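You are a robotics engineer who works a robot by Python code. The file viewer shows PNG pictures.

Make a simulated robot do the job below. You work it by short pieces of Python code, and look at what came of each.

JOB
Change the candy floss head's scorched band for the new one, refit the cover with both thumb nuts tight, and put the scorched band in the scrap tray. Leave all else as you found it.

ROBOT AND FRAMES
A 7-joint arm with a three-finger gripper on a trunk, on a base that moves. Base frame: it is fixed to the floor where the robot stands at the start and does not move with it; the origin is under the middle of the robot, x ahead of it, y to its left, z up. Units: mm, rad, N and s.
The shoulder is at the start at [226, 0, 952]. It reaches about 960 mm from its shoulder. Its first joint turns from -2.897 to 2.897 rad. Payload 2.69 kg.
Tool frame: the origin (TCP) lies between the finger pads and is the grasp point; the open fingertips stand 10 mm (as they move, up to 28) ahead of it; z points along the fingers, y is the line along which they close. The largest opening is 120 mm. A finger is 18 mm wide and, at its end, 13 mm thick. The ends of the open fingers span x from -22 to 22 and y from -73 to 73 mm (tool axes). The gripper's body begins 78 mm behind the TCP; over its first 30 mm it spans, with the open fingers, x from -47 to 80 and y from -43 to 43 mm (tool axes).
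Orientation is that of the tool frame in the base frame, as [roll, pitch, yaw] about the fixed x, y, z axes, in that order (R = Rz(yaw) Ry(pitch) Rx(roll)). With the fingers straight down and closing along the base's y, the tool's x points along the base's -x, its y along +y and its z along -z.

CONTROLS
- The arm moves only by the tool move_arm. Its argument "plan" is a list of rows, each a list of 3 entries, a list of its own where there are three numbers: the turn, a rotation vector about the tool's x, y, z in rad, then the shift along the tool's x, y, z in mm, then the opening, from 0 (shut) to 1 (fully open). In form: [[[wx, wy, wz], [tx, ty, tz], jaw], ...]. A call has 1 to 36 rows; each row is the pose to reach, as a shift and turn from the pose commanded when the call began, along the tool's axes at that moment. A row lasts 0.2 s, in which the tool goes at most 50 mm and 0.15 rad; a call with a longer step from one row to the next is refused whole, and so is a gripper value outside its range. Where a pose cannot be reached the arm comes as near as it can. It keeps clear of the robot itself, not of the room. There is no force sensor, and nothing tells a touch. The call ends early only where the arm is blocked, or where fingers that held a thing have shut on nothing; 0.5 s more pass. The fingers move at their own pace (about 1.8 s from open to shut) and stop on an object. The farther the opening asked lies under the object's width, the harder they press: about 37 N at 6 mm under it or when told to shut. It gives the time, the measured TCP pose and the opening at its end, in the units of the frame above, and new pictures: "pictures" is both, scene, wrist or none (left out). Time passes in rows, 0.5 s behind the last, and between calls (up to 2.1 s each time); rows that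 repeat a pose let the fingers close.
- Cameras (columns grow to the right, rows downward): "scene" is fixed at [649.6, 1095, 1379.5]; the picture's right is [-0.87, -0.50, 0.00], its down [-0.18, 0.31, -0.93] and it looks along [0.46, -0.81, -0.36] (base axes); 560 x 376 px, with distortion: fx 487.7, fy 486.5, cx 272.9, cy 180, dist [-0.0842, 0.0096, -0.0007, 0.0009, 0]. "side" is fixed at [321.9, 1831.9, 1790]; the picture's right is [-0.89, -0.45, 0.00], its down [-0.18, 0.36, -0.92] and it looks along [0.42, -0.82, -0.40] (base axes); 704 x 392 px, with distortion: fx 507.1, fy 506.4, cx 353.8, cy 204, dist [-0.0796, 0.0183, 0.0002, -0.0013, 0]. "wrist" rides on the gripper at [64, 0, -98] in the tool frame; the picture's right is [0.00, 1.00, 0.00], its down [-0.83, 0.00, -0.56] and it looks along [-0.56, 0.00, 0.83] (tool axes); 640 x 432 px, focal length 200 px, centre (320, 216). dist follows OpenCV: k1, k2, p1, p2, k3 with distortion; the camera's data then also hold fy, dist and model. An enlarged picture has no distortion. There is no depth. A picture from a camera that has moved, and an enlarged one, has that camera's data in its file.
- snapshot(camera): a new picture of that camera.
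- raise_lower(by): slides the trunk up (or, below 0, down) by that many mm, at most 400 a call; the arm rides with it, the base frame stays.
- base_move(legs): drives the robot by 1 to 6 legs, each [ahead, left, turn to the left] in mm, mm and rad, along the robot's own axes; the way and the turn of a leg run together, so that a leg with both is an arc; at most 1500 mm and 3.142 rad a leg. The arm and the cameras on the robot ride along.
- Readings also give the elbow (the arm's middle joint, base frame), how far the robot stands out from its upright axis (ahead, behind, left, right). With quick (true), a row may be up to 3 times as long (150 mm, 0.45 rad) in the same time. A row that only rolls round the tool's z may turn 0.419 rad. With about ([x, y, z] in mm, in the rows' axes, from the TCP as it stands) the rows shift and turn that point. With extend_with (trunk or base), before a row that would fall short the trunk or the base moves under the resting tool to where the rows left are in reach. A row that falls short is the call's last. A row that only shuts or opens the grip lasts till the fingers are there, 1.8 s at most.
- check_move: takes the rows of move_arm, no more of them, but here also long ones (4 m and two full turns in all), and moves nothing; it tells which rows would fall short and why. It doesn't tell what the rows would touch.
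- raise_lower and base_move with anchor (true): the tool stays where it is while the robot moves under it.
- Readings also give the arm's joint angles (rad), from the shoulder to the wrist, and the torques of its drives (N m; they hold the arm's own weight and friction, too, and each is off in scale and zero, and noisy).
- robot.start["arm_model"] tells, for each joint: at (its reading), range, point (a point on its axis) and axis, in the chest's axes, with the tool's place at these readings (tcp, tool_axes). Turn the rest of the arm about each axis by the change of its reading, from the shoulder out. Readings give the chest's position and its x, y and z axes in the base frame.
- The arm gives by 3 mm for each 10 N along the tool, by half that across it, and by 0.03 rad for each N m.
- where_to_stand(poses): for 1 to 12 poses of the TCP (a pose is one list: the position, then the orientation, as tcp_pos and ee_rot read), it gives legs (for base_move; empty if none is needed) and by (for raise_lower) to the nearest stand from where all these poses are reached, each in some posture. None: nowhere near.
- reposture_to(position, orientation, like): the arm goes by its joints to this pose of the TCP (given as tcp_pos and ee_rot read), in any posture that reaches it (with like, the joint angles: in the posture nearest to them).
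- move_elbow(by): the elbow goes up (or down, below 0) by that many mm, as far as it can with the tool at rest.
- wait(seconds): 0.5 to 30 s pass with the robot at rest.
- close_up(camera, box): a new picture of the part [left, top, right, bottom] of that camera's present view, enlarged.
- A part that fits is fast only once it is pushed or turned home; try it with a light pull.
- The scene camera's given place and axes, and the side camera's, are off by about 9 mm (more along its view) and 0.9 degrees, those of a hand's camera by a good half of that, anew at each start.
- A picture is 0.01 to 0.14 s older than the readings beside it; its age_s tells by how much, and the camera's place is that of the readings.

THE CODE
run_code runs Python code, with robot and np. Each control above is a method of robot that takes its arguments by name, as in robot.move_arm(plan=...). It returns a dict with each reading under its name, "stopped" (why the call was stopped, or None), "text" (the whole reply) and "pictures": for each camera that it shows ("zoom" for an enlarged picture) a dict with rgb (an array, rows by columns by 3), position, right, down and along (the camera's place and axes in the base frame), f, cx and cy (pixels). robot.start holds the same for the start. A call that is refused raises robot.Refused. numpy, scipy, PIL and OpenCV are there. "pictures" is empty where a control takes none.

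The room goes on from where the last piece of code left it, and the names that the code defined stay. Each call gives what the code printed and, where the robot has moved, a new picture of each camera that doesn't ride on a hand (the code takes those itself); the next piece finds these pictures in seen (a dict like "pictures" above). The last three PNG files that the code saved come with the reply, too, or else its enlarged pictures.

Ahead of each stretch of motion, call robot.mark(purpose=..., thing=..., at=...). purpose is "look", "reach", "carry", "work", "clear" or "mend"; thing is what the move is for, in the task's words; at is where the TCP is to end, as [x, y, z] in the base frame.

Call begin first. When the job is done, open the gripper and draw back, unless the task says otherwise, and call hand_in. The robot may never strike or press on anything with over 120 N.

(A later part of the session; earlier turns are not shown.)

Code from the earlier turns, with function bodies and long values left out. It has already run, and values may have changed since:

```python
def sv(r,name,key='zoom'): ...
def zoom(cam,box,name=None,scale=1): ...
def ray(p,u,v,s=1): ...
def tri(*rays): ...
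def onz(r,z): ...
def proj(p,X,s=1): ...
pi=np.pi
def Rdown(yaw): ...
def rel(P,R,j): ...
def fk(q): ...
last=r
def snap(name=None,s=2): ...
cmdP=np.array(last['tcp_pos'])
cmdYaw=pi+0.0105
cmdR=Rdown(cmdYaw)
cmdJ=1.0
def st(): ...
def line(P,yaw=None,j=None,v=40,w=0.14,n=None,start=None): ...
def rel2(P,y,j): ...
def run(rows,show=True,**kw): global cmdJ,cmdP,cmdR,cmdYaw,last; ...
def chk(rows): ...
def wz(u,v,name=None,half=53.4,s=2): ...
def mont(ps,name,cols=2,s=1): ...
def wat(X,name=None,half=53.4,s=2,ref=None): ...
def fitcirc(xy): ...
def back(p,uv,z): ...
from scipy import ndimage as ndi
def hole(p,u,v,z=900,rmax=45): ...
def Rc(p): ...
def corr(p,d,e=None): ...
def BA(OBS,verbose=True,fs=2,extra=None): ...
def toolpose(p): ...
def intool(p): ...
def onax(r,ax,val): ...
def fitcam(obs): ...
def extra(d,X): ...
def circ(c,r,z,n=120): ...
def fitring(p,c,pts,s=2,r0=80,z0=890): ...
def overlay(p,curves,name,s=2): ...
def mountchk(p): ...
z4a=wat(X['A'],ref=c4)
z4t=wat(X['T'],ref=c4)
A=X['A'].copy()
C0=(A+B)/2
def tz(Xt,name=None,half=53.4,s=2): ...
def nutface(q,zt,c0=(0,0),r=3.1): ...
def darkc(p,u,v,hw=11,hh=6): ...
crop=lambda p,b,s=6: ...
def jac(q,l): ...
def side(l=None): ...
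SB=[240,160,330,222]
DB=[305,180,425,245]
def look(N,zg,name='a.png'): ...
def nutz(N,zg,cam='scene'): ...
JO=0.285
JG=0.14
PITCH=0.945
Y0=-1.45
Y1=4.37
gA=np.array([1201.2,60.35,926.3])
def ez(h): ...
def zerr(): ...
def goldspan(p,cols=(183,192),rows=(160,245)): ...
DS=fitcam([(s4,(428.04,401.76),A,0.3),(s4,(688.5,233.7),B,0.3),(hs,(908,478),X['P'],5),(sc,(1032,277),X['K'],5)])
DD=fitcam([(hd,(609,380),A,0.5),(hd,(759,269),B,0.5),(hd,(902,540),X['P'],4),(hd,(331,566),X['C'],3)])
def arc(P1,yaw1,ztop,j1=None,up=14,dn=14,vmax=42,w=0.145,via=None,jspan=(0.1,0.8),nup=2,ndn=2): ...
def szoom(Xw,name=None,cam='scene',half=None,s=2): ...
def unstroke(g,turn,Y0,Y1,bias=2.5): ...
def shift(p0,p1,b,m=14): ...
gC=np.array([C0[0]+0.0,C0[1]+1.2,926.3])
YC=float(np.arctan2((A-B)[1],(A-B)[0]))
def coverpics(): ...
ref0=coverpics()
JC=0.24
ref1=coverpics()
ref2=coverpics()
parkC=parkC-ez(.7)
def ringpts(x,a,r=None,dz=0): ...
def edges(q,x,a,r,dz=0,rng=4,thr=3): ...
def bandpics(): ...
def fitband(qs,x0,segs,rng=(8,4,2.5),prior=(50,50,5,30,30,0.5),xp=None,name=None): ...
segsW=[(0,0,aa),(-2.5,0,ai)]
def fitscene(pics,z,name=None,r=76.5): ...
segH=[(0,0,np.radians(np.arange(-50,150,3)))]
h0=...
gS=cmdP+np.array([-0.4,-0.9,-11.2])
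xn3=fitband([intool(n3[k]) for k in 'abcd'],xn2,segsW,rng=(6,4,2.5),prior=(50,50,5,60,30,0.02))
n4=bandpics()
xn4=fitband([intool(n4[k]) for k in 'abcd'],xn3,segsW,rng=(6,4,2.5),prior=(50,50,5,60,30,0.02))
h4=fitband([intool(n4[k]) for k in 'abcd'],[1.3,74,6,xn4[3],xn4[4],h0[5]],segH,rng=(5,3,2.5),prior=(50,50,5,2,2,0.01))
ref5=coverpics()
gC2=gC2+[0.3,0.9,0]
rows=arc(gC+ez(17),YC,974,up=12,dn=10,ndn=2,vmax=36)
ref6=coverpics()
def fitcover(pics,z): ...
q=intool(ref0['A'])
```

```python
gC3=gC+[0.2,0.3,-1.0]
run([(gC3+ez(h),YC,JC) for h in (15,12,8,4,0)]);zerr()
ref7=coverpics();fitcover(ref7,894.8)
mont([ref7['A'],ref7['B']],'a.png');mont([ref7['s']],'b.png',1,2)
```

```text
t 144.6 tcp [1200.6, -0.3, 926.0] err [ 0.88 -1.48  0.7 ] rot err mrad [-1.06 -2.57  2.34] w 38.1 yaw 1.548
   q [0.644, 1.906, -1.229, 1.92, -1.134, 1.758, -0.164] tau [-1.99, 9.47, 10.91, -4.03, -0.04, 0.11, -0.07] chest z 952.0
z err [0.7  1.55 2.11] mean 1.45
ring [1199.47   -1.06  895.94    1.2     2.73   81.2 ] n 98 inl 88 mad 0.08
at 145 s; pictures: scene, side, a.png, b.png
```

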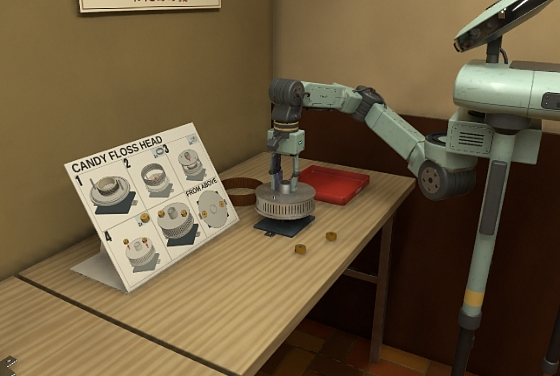

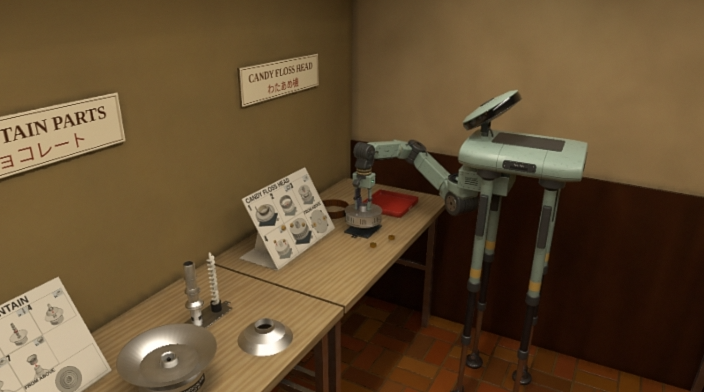

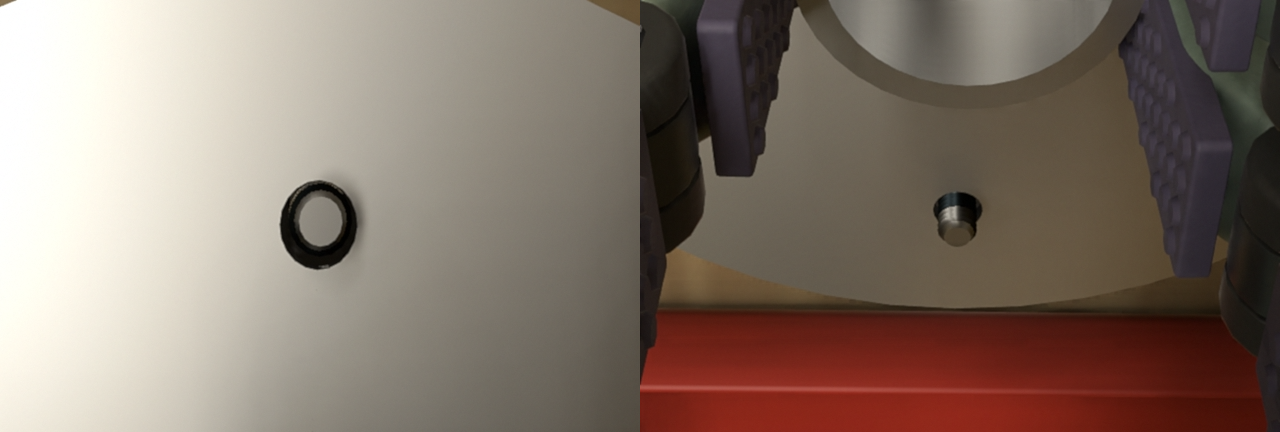

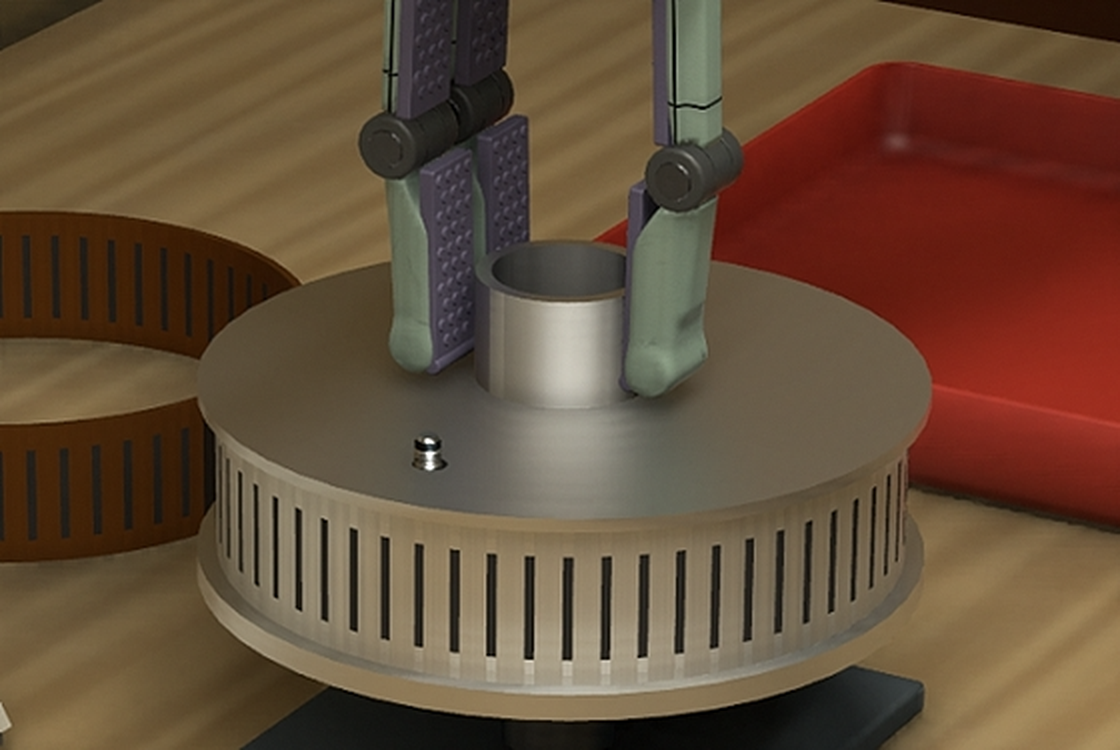

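```python
fitcover(coverpics(),894.8)
gC3=gC3+[0.15,0.6,-3.0]
robot.mark(purpose='work',thing='cover',at=gC3.tolist())
run([(gC3+ez(1.5),YC,JC),(gC3,YC,JC)]);zerr()
ref8=coverpics();fitcover(ref8,894.8)
mont([ref8['A'],ref8['B'],ref1['A'],ref1['B']],'a.png');mont([ref8['s']],'b.png',1,2)
```

```text
ring [1199.51   -1.11  895.92    1.1     2.73   81.2 ] n 98 inl 89 mad 0.09
t 145.2 tcp [1200.5, -0.3, 926.0] err [ 0.63 -2.08  3.7 ] rot err mrad [-1.06 -2.57  2.34] w 38.1 yaw 1.548
   q [0.642, 1.904, -1.229, 1.92, -1.134, 1.756, -0.164] tau [-2.49, 7.93, 8.14, -2.53, 0.07, -0.19, -0.14] chest z 952.2
z err [3.7  4.54 5.21] mean 4.48
ring [1199.35   -0.92  894.8     0.62    2.76   81.2 ] n 86 inl 82 mad 0.08
at 145 s; pictures: scene, side, a.png, b.png
```

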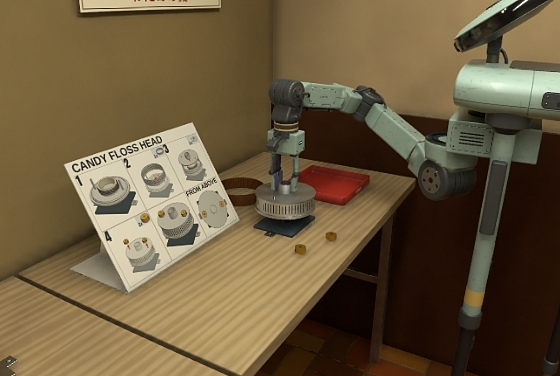

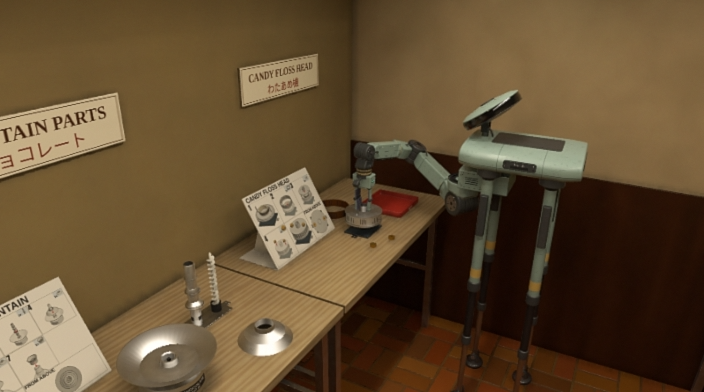

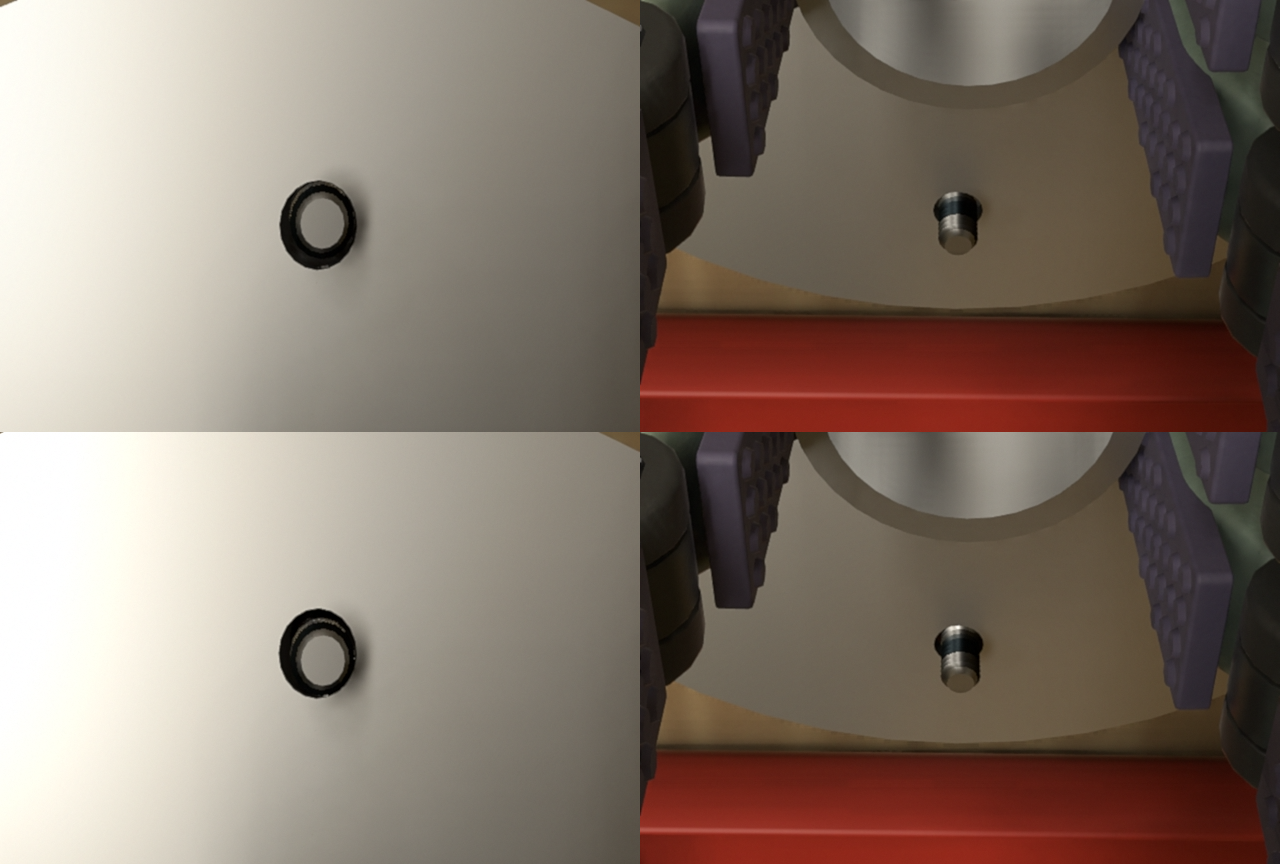

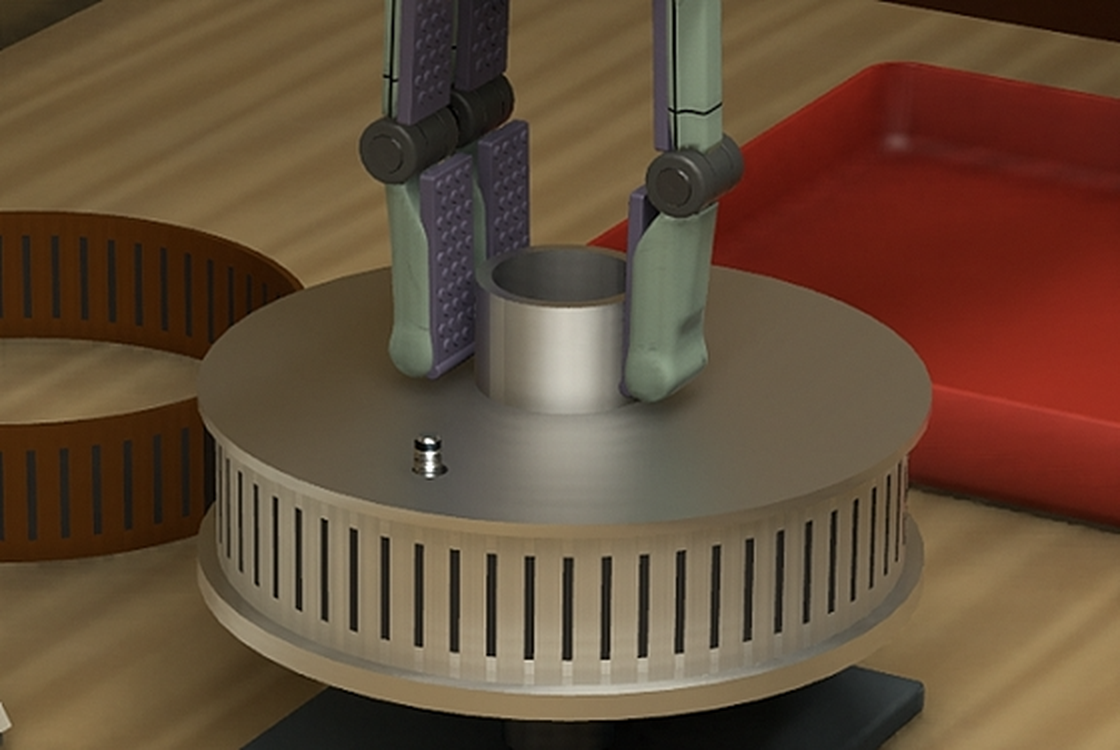

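```python
run([(gC3-ez(3),YC,JC)]);zerr()
ref9=coverpics();xc=fitcover(ref9,894.8)
if xc[2]<894.9:
    robot.mark(purpose='clear',thing='cover',at=(gC3+ez(3)).tolist())
    run([(gC3+ez(3),YC,JC),(gC3+ez(3),YC,0.43)])
    ref10=coverpics();fitcover(ref10,894.8)
    mont([ref9['A'],ref9['B'],ref10['A'],ref10['B']],'a.png');mont([ref10['s']],'b.png',1,2)
```

```text
t 145.6 tcp [1200.5, -0.3, 926.0] err [ 0.63 -2.08  6.7 ] rot err mrad [-1.06 -2.57  2.34] w 38.1 yaw 1.548
   q [0.642, 1.904, -1.23, 1.918, -1.136, 1.756, -0.164] tau [-2.52, 6.97, 5.81, -2.12, -0.24, -0.85, -0.14] chest z 952.3
z err [6.7  7.54 8.65] mean 7.63
ring [1199.39   -1.    894.76    0.48    2.59   81.2 ] n 92 inl 86 mad 0.09
t 146.5 tcp [1200.3, 0.6, 924.9] err [ 0.43 -1.18 -0.4 ] rot err mrad [-1.06 -2.57  2.34] w 51.3 yaw 1.548
   q [0.644, 1.904, -1.23, 1.923, -1.136, 1.754, -0.162] tau [-1.57, 9.67, 12.18, -4.08, -0.07, 0.0, -0.09] chest z 951.1
ring [1199.46   -1.13  894.71    0.35    2.35   81.2 ] n 94 inl 87 mad 0.09
at 147 s; pictures: scene, side, a.png, b.png
```

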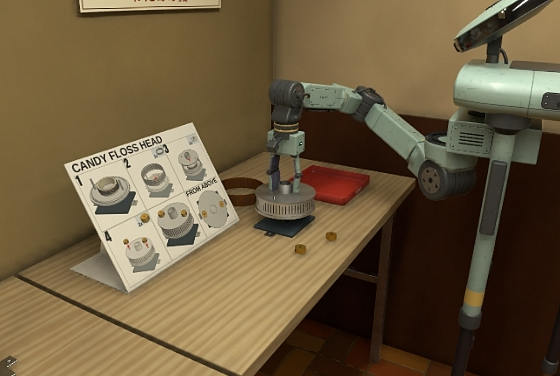

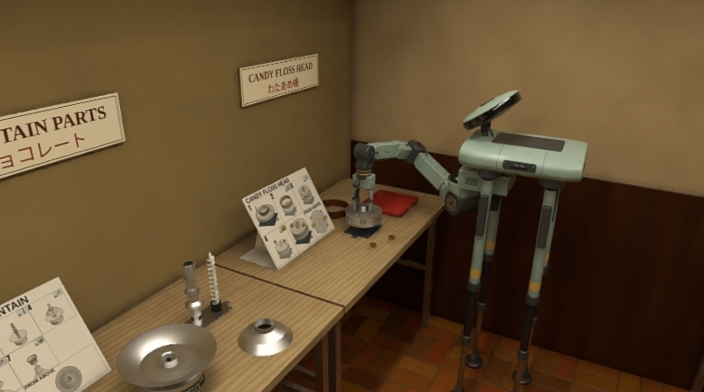

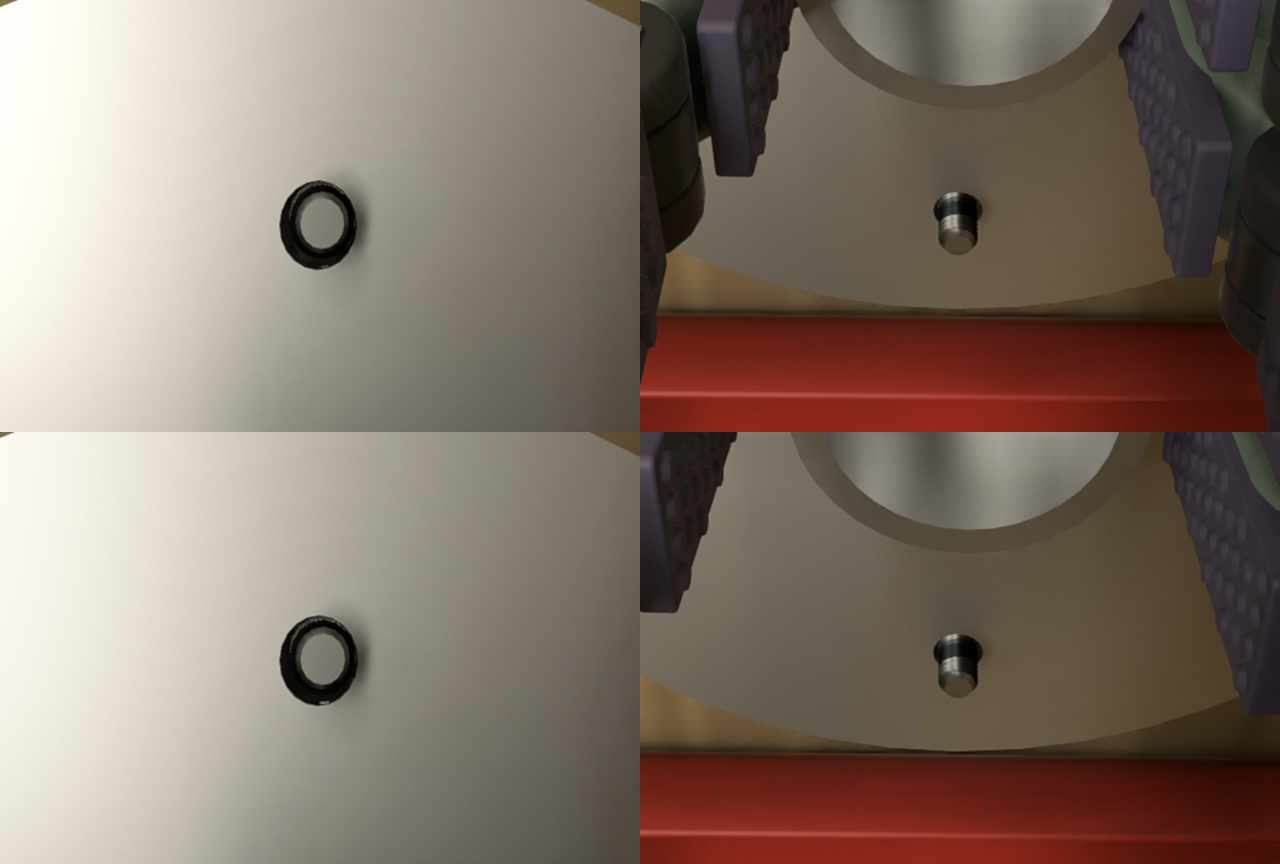

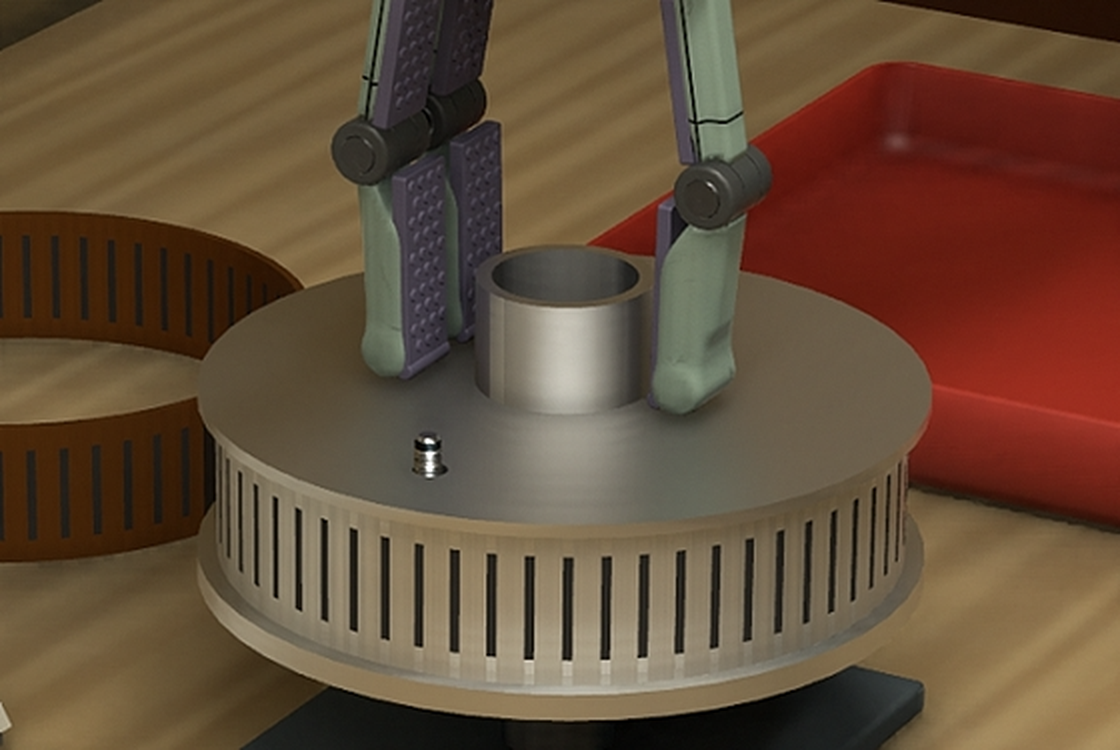

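```python
pA=np.array([1090.2,129.7,830.8])
robot.mark(purpose='reach',thing='first thumb nut',at=pA.tolist())
rows=arc(pA,2.95,970,j1=0.32,up=28,dn=20,ndn=2);chk(rows)
print([ (round(np.linalg.norm(P[:2]-C0[:2])),round(P[2])) for P,y,j in rows])
run(rows)
zz=tz([0,0,16]);c=nutface(intool(zz),16);print(c)
mont([zz,szoom(pA-ez(15))],'a.png')
```

```text
every row is in reach
[(2, 935), (2, 953), (12, 964), (35, 969), (64, 970), (96, 970), (131, 968), (159, 950), (169, 920), (170, 891), (170, 867), (170, 851), (170, 838), (170, 831)]
t 149.7 tcp [1090.5, 128.9, 831.9] err [ 0.3 -0.8  1.1] rot err mrad [ 2.17 -2.45  3.  ] w 38.4 yaw 2.950
   q [0.265, 1.754, -1.354, 2.096, -1.306, 1.662, -1.08] tau [-1.05, 9.53, 12.38, -2.48, -0.04, 0.01, -0.04] chest z 952.0
(array([ 0.14, -0.2 ,  3.13]), np.float64(0.028))
at 150 s; pictures: scene, side, a.png
```

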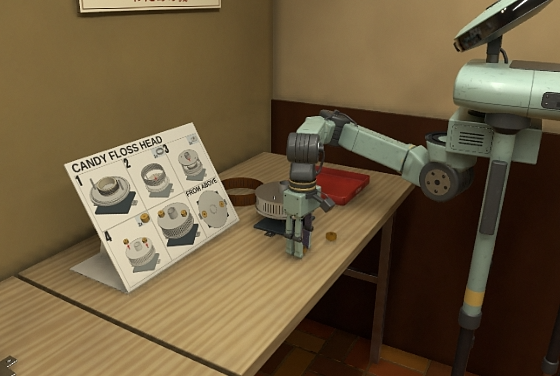

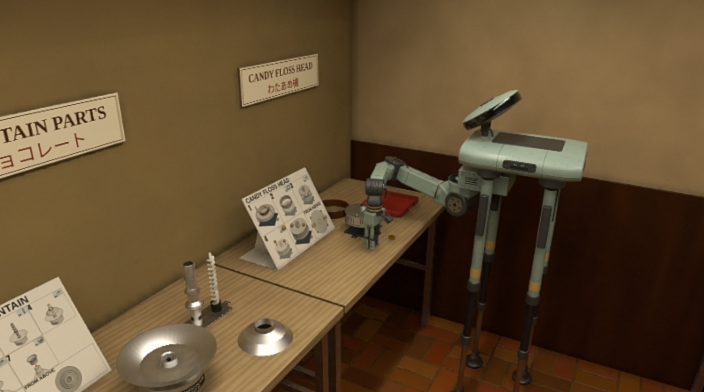

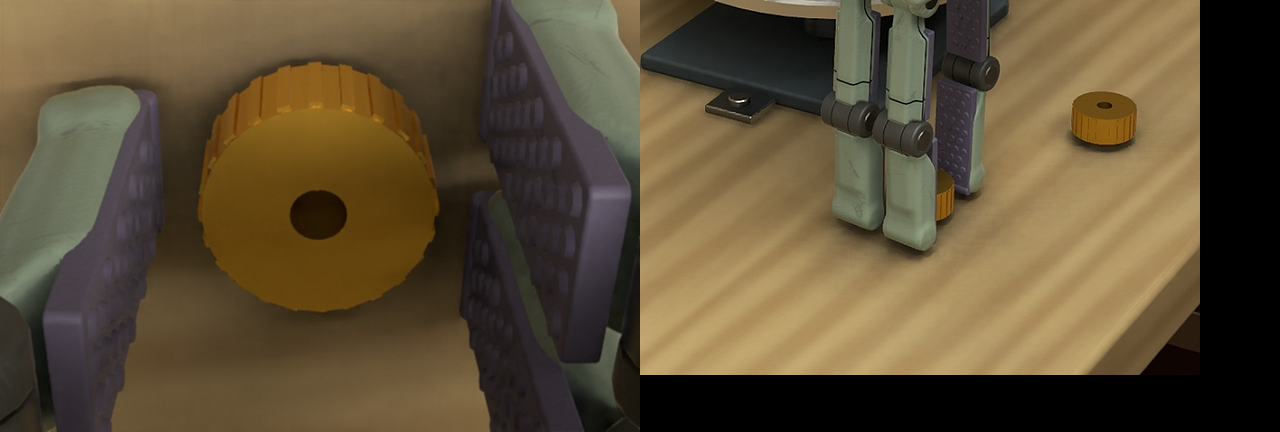

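```python
pA=pA+cmdR@np.array([-0.4,-0.4,0])
hA=np.array([gA[0],gA[1],940.0])
robot.mark(purpose='carry',thing='first thumb nut',at=(hA-ez(11)).tolist())
run([(pA,cmdYaw,cmdJ),(pA,cmdYaw,JG)],show=False)
assert 23<last['width']<28
rows=arc(hA,Y1,975,up=14,dn=14,ndn=2,vmax=36);chk(rows)
print([ (round(np.linalg.norm(P[:2]-C0[:2])),round(P[2])) for P,y,j in rows])
run(rows);zerr()
def nutpics(N):
    t=cmdR.T@(np.r_[C0[:2],919.5]-cmdP)
    return dict(n=tz([0,0,16]),t=tz(t,half=75),s=corr(zoom('scene',SB),DS),d=corr(zoom('side',DB),DD),w=snap(),cmd=(cmdP.copy(),cmdYaw))
m0=nutpics(A);mont([m0['n'],m0['t'],m0['s'],m0['w']],'a.png');print(nutface(intool(m0['n']),16))
```

```text
every row is in reach
[(169, 836), (169, 845), (169, 860), (169, 881), (169, 907), (167, 937), (152, 963), (125, 974), (99, 975), (78, 973), (65, 966), (61, 954), (61, 945), (61, 940)]
t 154.0 tcp [1201.0, 59.1, 939.9] err [-0.2  -1.25 -0.1 ] rot err mrad [ 1.81  2.11 -0.81] w 25.2 yaw 4.370
   q [0.431, 1.826, -1.18, 1.806, -1.215, 1.873, -2.878] tau [-1.27, 10.65, 12.59, -3.04, 0.05, -0.07, -0.05] chest z 951.8
z err [-0.1   0.1  -0.28] mean -0.10
(array([ 0.18, -0.11,  2.83]), np.float64(0.037))
at 154 s; pictures: scene, side, a.png
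```

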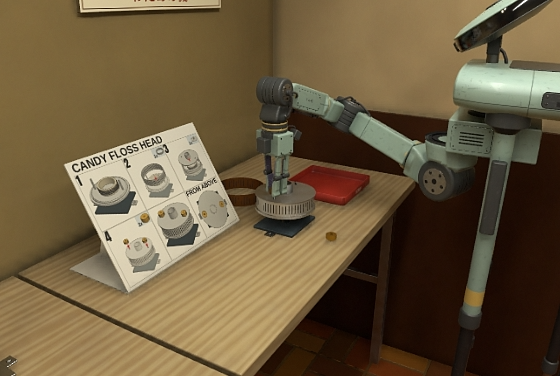

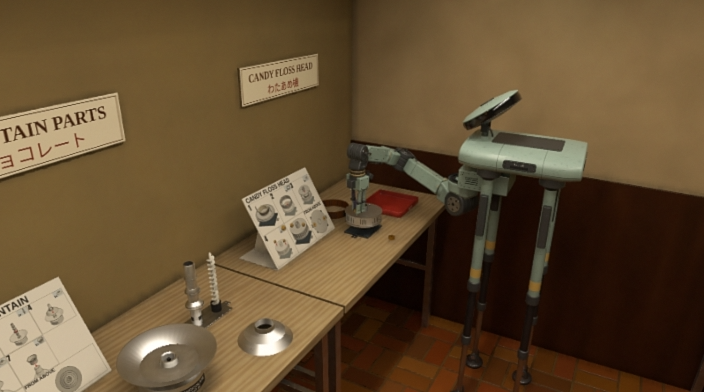

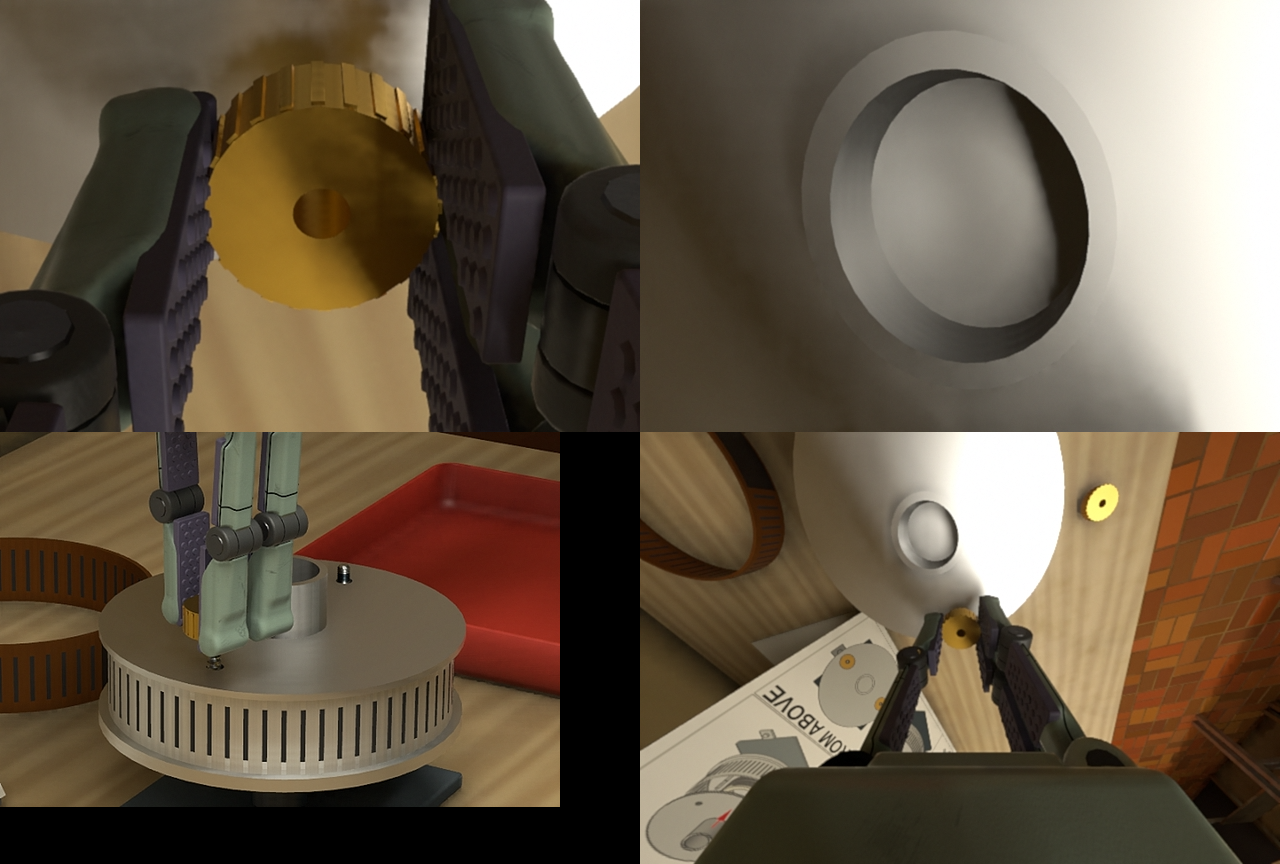

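```python
fullA=np.radians(np.arange(0,360,4))
# reference: view 4, nut tight on its stud, cover centred
R4=Rdown(-1.35);t4=R4.T@(np.r_[C0[:2],919.5]-[1199.6,58,957.7]);a4=R4.T@(A-[1199.6,58,957.7])
segT=[(0,0,fullA),(3.3,0,fullA)]
T4=fitband([intool(z4t)],[*t4,4,-4,16.2],[(0,0,fullA)],rng=(10,5,2.5),prior=(50,50,0.01,1,1,2))
T4o=fitband([intool(z4t)],[*T4[:5],19.6],[(0,0,fullA)],rng=(5,2.5),prior=(50,50,0.01,1,1,2))
segN=[(0,0,np.radians(np.r_[np.arange(-60,61,4),np.arange(125,236,4)]))]
N4h=fitband([intool(z4a)],[*a4,4,-4,3.15],[(0,0,fullA)],rng=(10,5,2.5),prior=(50,50,0.01,1,1,2))
N4=fitband([intool(z4a)],[*N4h[:5],13.2],segN,rng=(4,2.5,2),prior=(50,50,0.01,1,1,2))
print('ref nut-tube in base',R4@(N4h[:3]-T4[:3]),'model',A-np.r_[C0[:2],919.5])
segT=[(0,0,fullA),(T4o[5]-T4[5],0,fullA)];segN2=segN+[(N4h[5]-N4[5],0,fullA)]
def locate(m,N,name=None):
    P,y=m['cmd'];R=Rdown(y);t=R.T@(np.r_[C0[:2],919.5]-P+[0,0.5,0])
    T=fitband([intool(m['t'])],[*t,4,-4,T4[5]],segT,rng=(12,6,2.5),prior=(50,50,5,1,1,0.002))
    Nn=fitband([intool(m['n'])],[0.6,0.2,16,4,-4,N4[5]],segN2,rng=(9,5,2.5,2),prior=(50,50,5,20,20,0.002))
    d=R@(Nn[:3]-T[:3]);nut=np.r_[C0[:2]+[-0.15,-0.6],919.5]+d
    print('nut top at',nut,'off stud',nut-N)
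    if name: mont([overlay(intool(m['n']),[ringpts(Nn,fullA),ringpts(Nn,fullA[::3],N4h[5])],None,1),overlay(intool(m['t']),[ringpts(T,fullA)],None,1)],name)
    return nut
nut=locate(m0,A,'a.png')
mont([overlay(m0['s'],[circ(A,13.7,nut[2],40),circ(A,13.7,nut[2]-12.3,40)],None,6)[900:1500,1000:1600]],'b.png',1)
```

```text
ring [56.39 12.8  38.2   4.06 -4.12 16.06] n 89 inl 86 mad 0.20
ring [56.38 12.79 38.2   4.05 -4.15 19.54] n 47 inl 47 mad 0.19
ring [-0.85 -1.7  47.17  3.99 -3.99  3.2 ] n 90 inl 90 mad 0.10
ring [-0.89 -1.72 47.17  4.25 -4.22 13.26] n 56 inl 45 mad 0.23
ref nut-tube in base [ 1.61 59.02 -8.97] model [ 1.37 59.42 -8.97]
ring [ 56.39 -18.74  20.01   3.97  -4.06  16.06] n 145 inl 145 mad 0.20
ring [-0.82  0.22 17.9  -2.15  3.17 13.37] n 130 inl 125 mad 0.19
nut top at [1200.72   59.33  921.62] off stud [-0.17  0.23 11.09]
at 154 s; pictures: a.png, b.png
```

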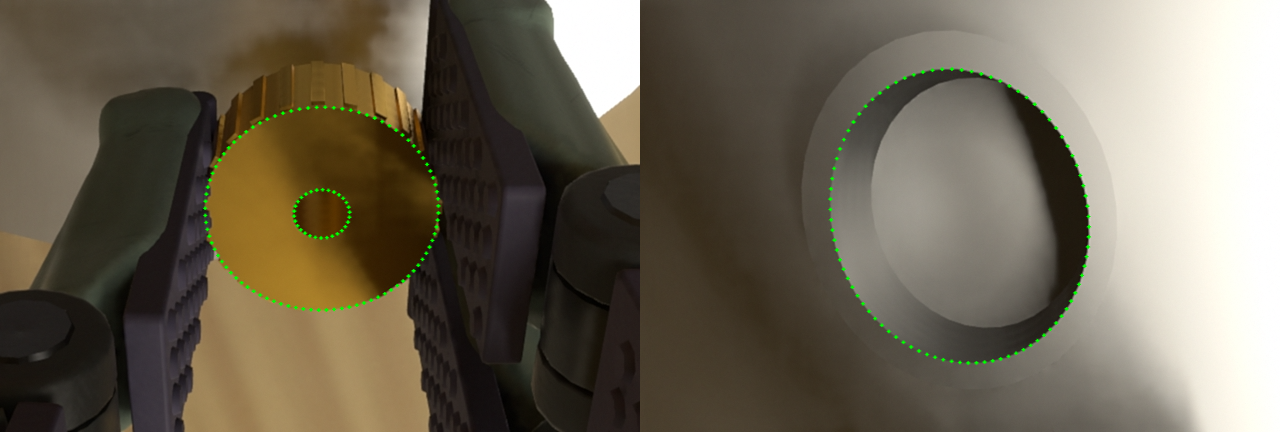

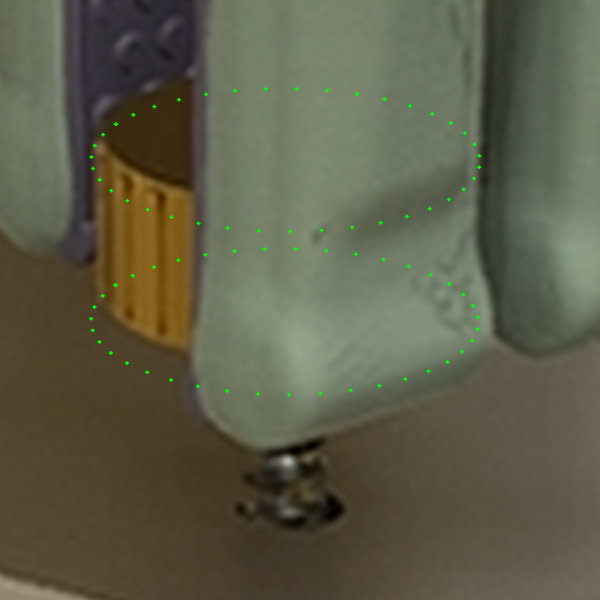

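```python
def locate(m,N,name=None):
    P,y=m['cmd'];R=Rdown(y);t=R.T@(np.r_[C0[:2],919.5]-P+[0,0.5,0])
    T=fitband([intool(m['t'])],[*t,4,-4,T4[5]],segT,rng=(12,6,2.5),prior=(50,50,5,1,1,0.05))
    Nn=fitband([intool(m['n'])],[0.6,0.2,16,4,-4,N4[5]],segN2,rng=(9,5,2.5,2),prior=(50,50,5,20,20,0.05))
    o=intool(m['n'])['position']
    Tp=o+(T[:3]-o)*T4[5]/T[5];Np=o+(Nn[:3]-o)*N4[5]/Nn[5]
    nut=np.r_[C0[:2]+[-0.15,-0.6],919.5]+R@(Np-Tp)
    print('nut in tool',Np,'top at',nut,'off stud',nut-N)
    return nut
locate(m0,A)
gA2=np.array([gA[0]+0.4,gA[1],929.6])
run([(gA2+ez(h),Y1,JG) for h in (9,6.5,3.5,0)]);zerr()
m1=nutpics(A);locate(m1,A);print(goldspan(m0['s']),goldspan(m1['s']))
mont([m1['n'],crop(m1['s'],(165,155,265,245),5)],'a.png')
```

```text
ring [ 56.4  -18.73  19.98   3.96  -4.06  16.05] n 145 inl 145 mad 0.20
ring [-0.82  0.22 17.89 -2.32  3.32 13.37] n 130 inl 125 mad 0.18
nut in tool [-0.26  0.19 16.92] top at [1200.55   58.8   922.59] off stud [-0.34 -0.3  12.07]
t 154.9 tcp [1201.5, 58.4, 930.4] err [-0.1  -1.95  0.8 ] rot err mrad [ 1.14  0.22 -1.81] w 25.2 yaw 4.370
   q [0.435, 1.813, -1.19, 1.822, -1.229, 1.862, -2.873] tau [-2.02, 9.84, 11.4, -1.97, 0.47, -0.33, -0.02] chest z 951.8
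z err [0.8  1.19 1.49] mean 1.16
ring [ 56.49 -18.69  12.02   4.03  -3.94  16.06] n 140 inl 140 mad 0.20
ring [-0.39  0.19 17.12  1.89  7.27 13.31] n 144 inl 138 mad 0.10
nut in tool [-0.14  0.18 16.7 ] top at [1200.61   58.76  914.78] off stud [-0.29 -0.34  4.26]
(np.float64(186.69959242261265), np.float64(30.303197366757374)) (np.float64(204.63198889374013), np.float64(33.547848256691594))
at 155 s; pictures: scene, side, a.png
```

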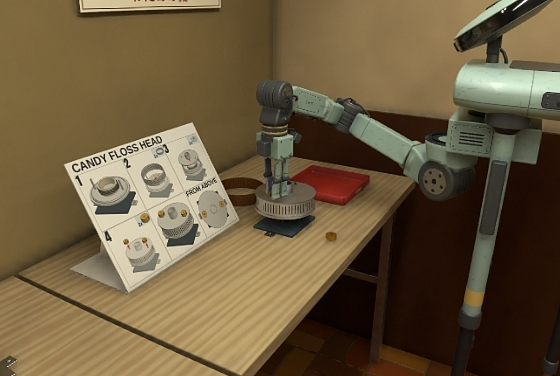

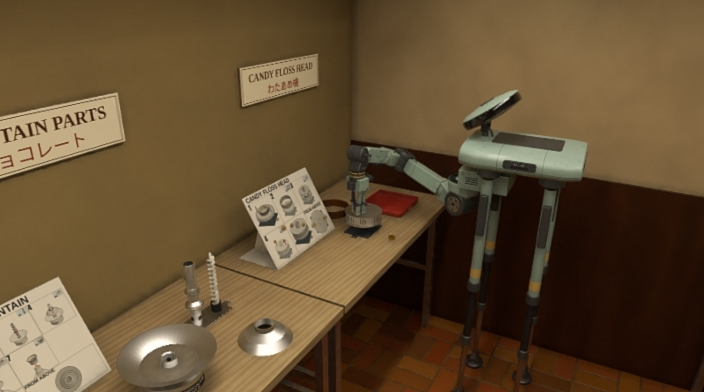

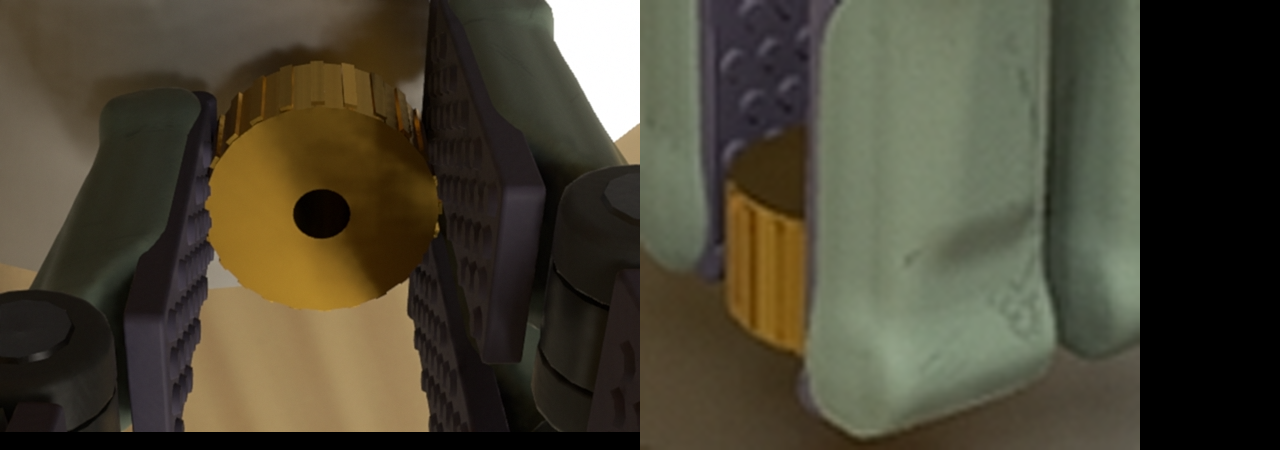

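```python
robot.mark(purpose='work',thing='first thumb nut',at=gA.tolist())
run(line([gA[0]+0.1,gA[1],928.2],Y0,JG,w=0.417));zerr()
zz,s_=look(A,914.2);mont([zz,crop(s_,(165,160,265,250),5)],'a.png')
```

```text
t 158.2 tcp [1202.1, 60.6, 929.8] err [0.8  0.25 1.6 ] rot err mrad [-1.06  0.47 -6.  ] w 25.2 yaw -1.450
   q [0.501, 2.025, -1.346, 1.819, -1.075, 1.662, 2.859] tau [-2.84, 9.26, 10.74, -3.81, 0.34, -0.71, -0.12] chest z 952.1
z err [1.6  1.17 1.47] mean 1.41
in tool (array([0.3 , 0.13, 3.11]), np.float64(0.021)) side N [ 0.85 -2.94]
nut top z 913.52 0.0
at 158 s; pictures: scene, side, a.png
```

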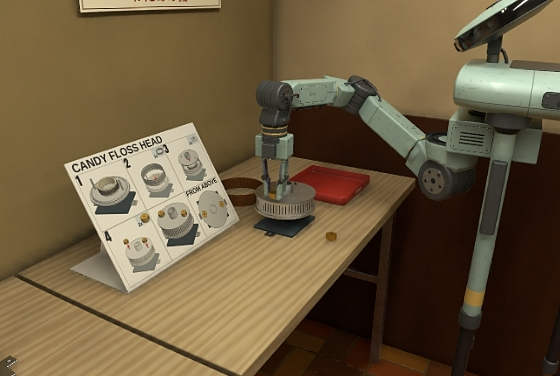

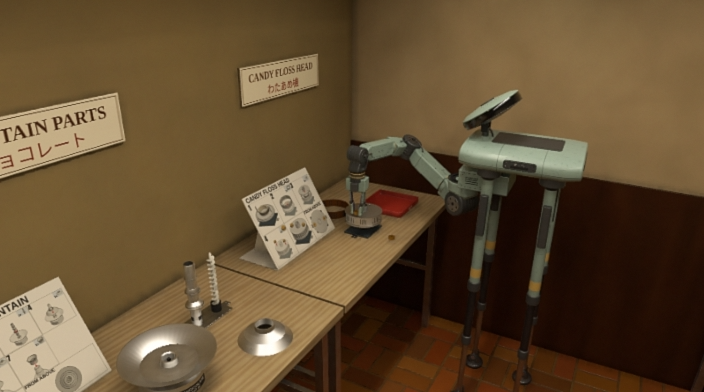

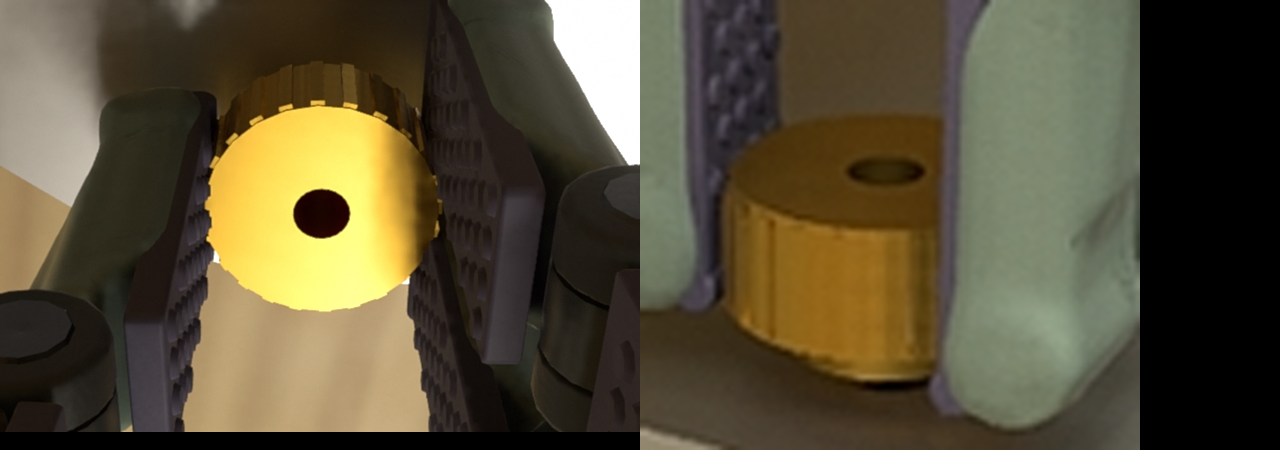

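```python
def instroke(g,h,Ys,Ye,press=0.6):
    rows=[(g+ez(h),cmdYaw,cmdJ),(g+ez(h),cmdYaw,JO)]
    rows+=line(g+ez(h),Ys,JO,w=0.417,start=rows[-1])
    rows+=[(g+ez(h),Ys,JG)]
    if Ye is not None: rows+=line(g+ez(h-(Ys-Ye)/2/pi*PITCH-press),Ye,JG,w=0.417,start=rows[-1])
    run(rows)
hA_=913.52-A[2];ims=[]
for k in range(3):
    instroke(gA,hA_,Y1,Y0)
    p,z,e=nutz(A,A[2]+hA_-0.87);print('nut top',z,e,'left',z-A[2]);ims.append(crop(p,(165,160,265,250),4))
    d_=hA_-(z-A[2]);hA_=z-A[2]
    if last['stopped'] or not 0.7<d_<1.05 or hA_<0.9: break
mont(ims,'a.png',3)
```

```text
t 165.8 tcp [1202.0, 59.0, 928.1] err [ 0.8  -1.35  0.28] rot err mrad [ 2.53 -4.33 -6.  ] w 25.5 yaw -1.450
   q [0.506, 2.026, -1.347, 1.826, -1.077, 1.649, 2.861] tau [-1.82, 9.67, 11.62, -3.98, 0.65, 0.66, -0.09] chest z 952.3
nut top 912.6 0.0 left 2.074204378297509
t 173.6 tcp [1201.9, 58.3, 927.9] err [ 0.7  -2.05  1.  ] rot err mrad [-2.18  1.34 -1.  ] w 25.0 yaw -1.450
   q [0.503, 2.028, -1.353, 1.824, -1.072, 1.651, 2.852] tau [-2.52, 9.97, 12.54, -4.74, 0.58, -0.68, -0.07] chest z 951.5
nut top 911.69 0.0 left 1.1642043782975406
t 181.4 tcp [1202.8, 60.0, 927.1] err [ 1.6  -0.35  1.11] rot err mrad [ 1.54 -4.44 -4.  ] w 25.9 yaw -1.450
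   q [0.511, 2.046, -1.363, 1.829, -1.063, 1.627, 2.848] tau [-1.89, 9.84, 12.0, -3.91, 0.63, 0.42, -0.07] chest z 951.9
nut top 910.74 0.0 left 0.21420437829749517
at 181 s; pictures: scene, side, a.png
```

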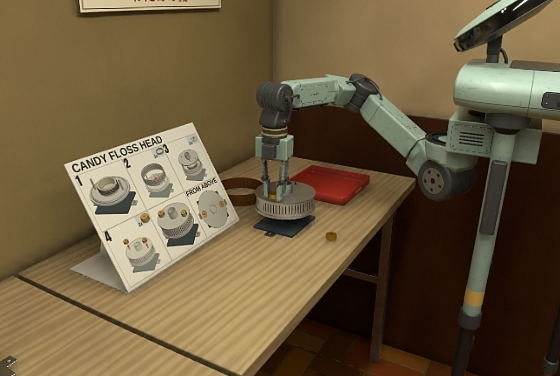

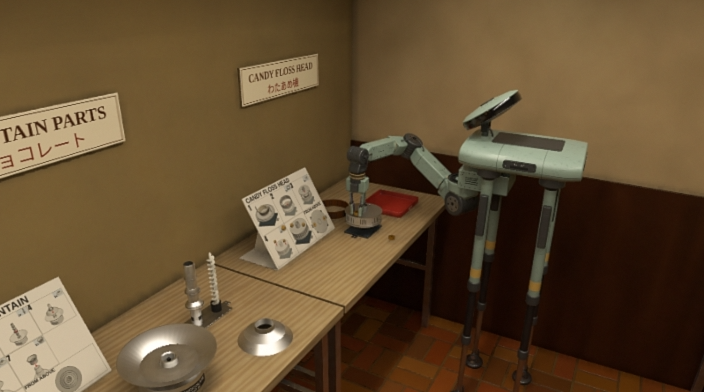

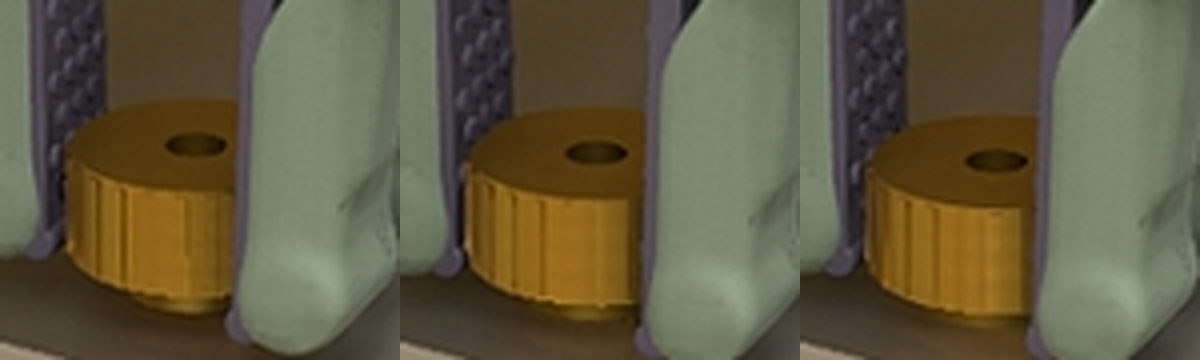

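```python
PITCH=1.0
def knurl(p):
    q=intool(p);import io,contextlib
    with contextlib.redirect_stdout(io.StringIO()):
        x=fitband([q],[0.6,0.2,16,4,-4,N4[5]],segN2,rng=(14,8,4,2),prior=(50,50,0.05,2,2,0.5))
    a=np.radians(np.arange(-45,45,0.25));g=p['rgb'].astype(float).sum(2);v=0
    for dr in (0.2,0.3,0.4):
        uv=proj(q,ringpts(x,a,x[5]+dr,0.5));v=v+ndi.map_coordinates(g,[uv[:,1]-.5,uv[:,0]-.5],order=1)
    v=v-ndi.uniform_filter1d(v,60);c=(v*np.exp(24j*a)).mean()
    return np.round([x[0],x[1],np.degrees(np.angle(c))/24,abs(c)],2)
instroke(gA,hA_,1.75,0.35)
ims=[]
def tcheck(N):
    zz=tz([0,0,16]);p,z,e=nutz(N,N[2]);print('   tau7',last['joint torques'][6],'knurl',knurl(zz),'top',z,e);ims.append(zz['rgb'][30:330,160:480])
tcheck(A)
for k in range(3):
    if abs(last['joint torques'][6]+0.1)>0.3: break
    run(line(cmdP,cmdYaw-0.3,w=0.3));tcheck(A)
mont(ims,'a.png',4)
```

```text
t 186.0 tcp [1201.5, 60.6, 926.0] err [0.3  0.25 0.31] rot err mrad [1.4  3.71 2.  ] w 25.9 yaw 0.350
   q [0.482, 1.95, -1.302, 1.826, -1.127, 1.717, 1.089] tau [-0.66, 10.77, 11.76, -6.29, -0.87, 0.18, -0.06] chest z 951.7
   tau7 -0.06 knurl [ 1.31  0.58 -3.83 42.61] top None None
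t 186.6 tcp [1201.7, 60.8, 926.0] err [0.5  0.45 0.31] rot err mrad [ 4.34  5.22 -1.01] w 25.9 yaw 0.050
   q [0.496, 1.993, -1.33, 1.826, -1.094, 1.674, 1.368] tau [-0.06, 9.85, 11.13, -5.72, -0.64, 1.24, 0.03] chest z 951.7
   tau7 0.03 knurl [ 1.31  0.56 -3.5  30.73] top 910.36 2.4
t 187.4 tcp [1201.4, 59.8, 926.3] err [ 0.2  -0.55  0.61] rot err mrad [ 3.26  2.26 -1.  ] w 25.9 yaw -0.250
   q [0.494, 1.984, -1.325, 1.826, -1.101, 1.681, 1.676] tau [0.22, 10.53, 11.25, -5.36, -0.79, 1.32, 0.05] chest z 950.7
   tau7 0.05 knurl [ 1.12  0.57 -2.78 87.75] top 910.61 0.0
t 188.0 tcp [1202.9, 60.3, 925.7] err [ 1.7  -0.05  0.01] rot err mrad [3.25 0.36 6.  ] w 24.9 yaw -0.550
   q [0.489, 1.967, -1.312, 1.824, -1.119, 1.698, 1.976] tau [-1.16, 10.69, 11.66, -4.4, -0.08, 0.59, 0.18] chest z 950.5
   tau7 0.18 knurl [  0.12   0.67  -7.15 223.07] top 910.44 0.0
at 188 s; pictures: scene, side, a.png
```

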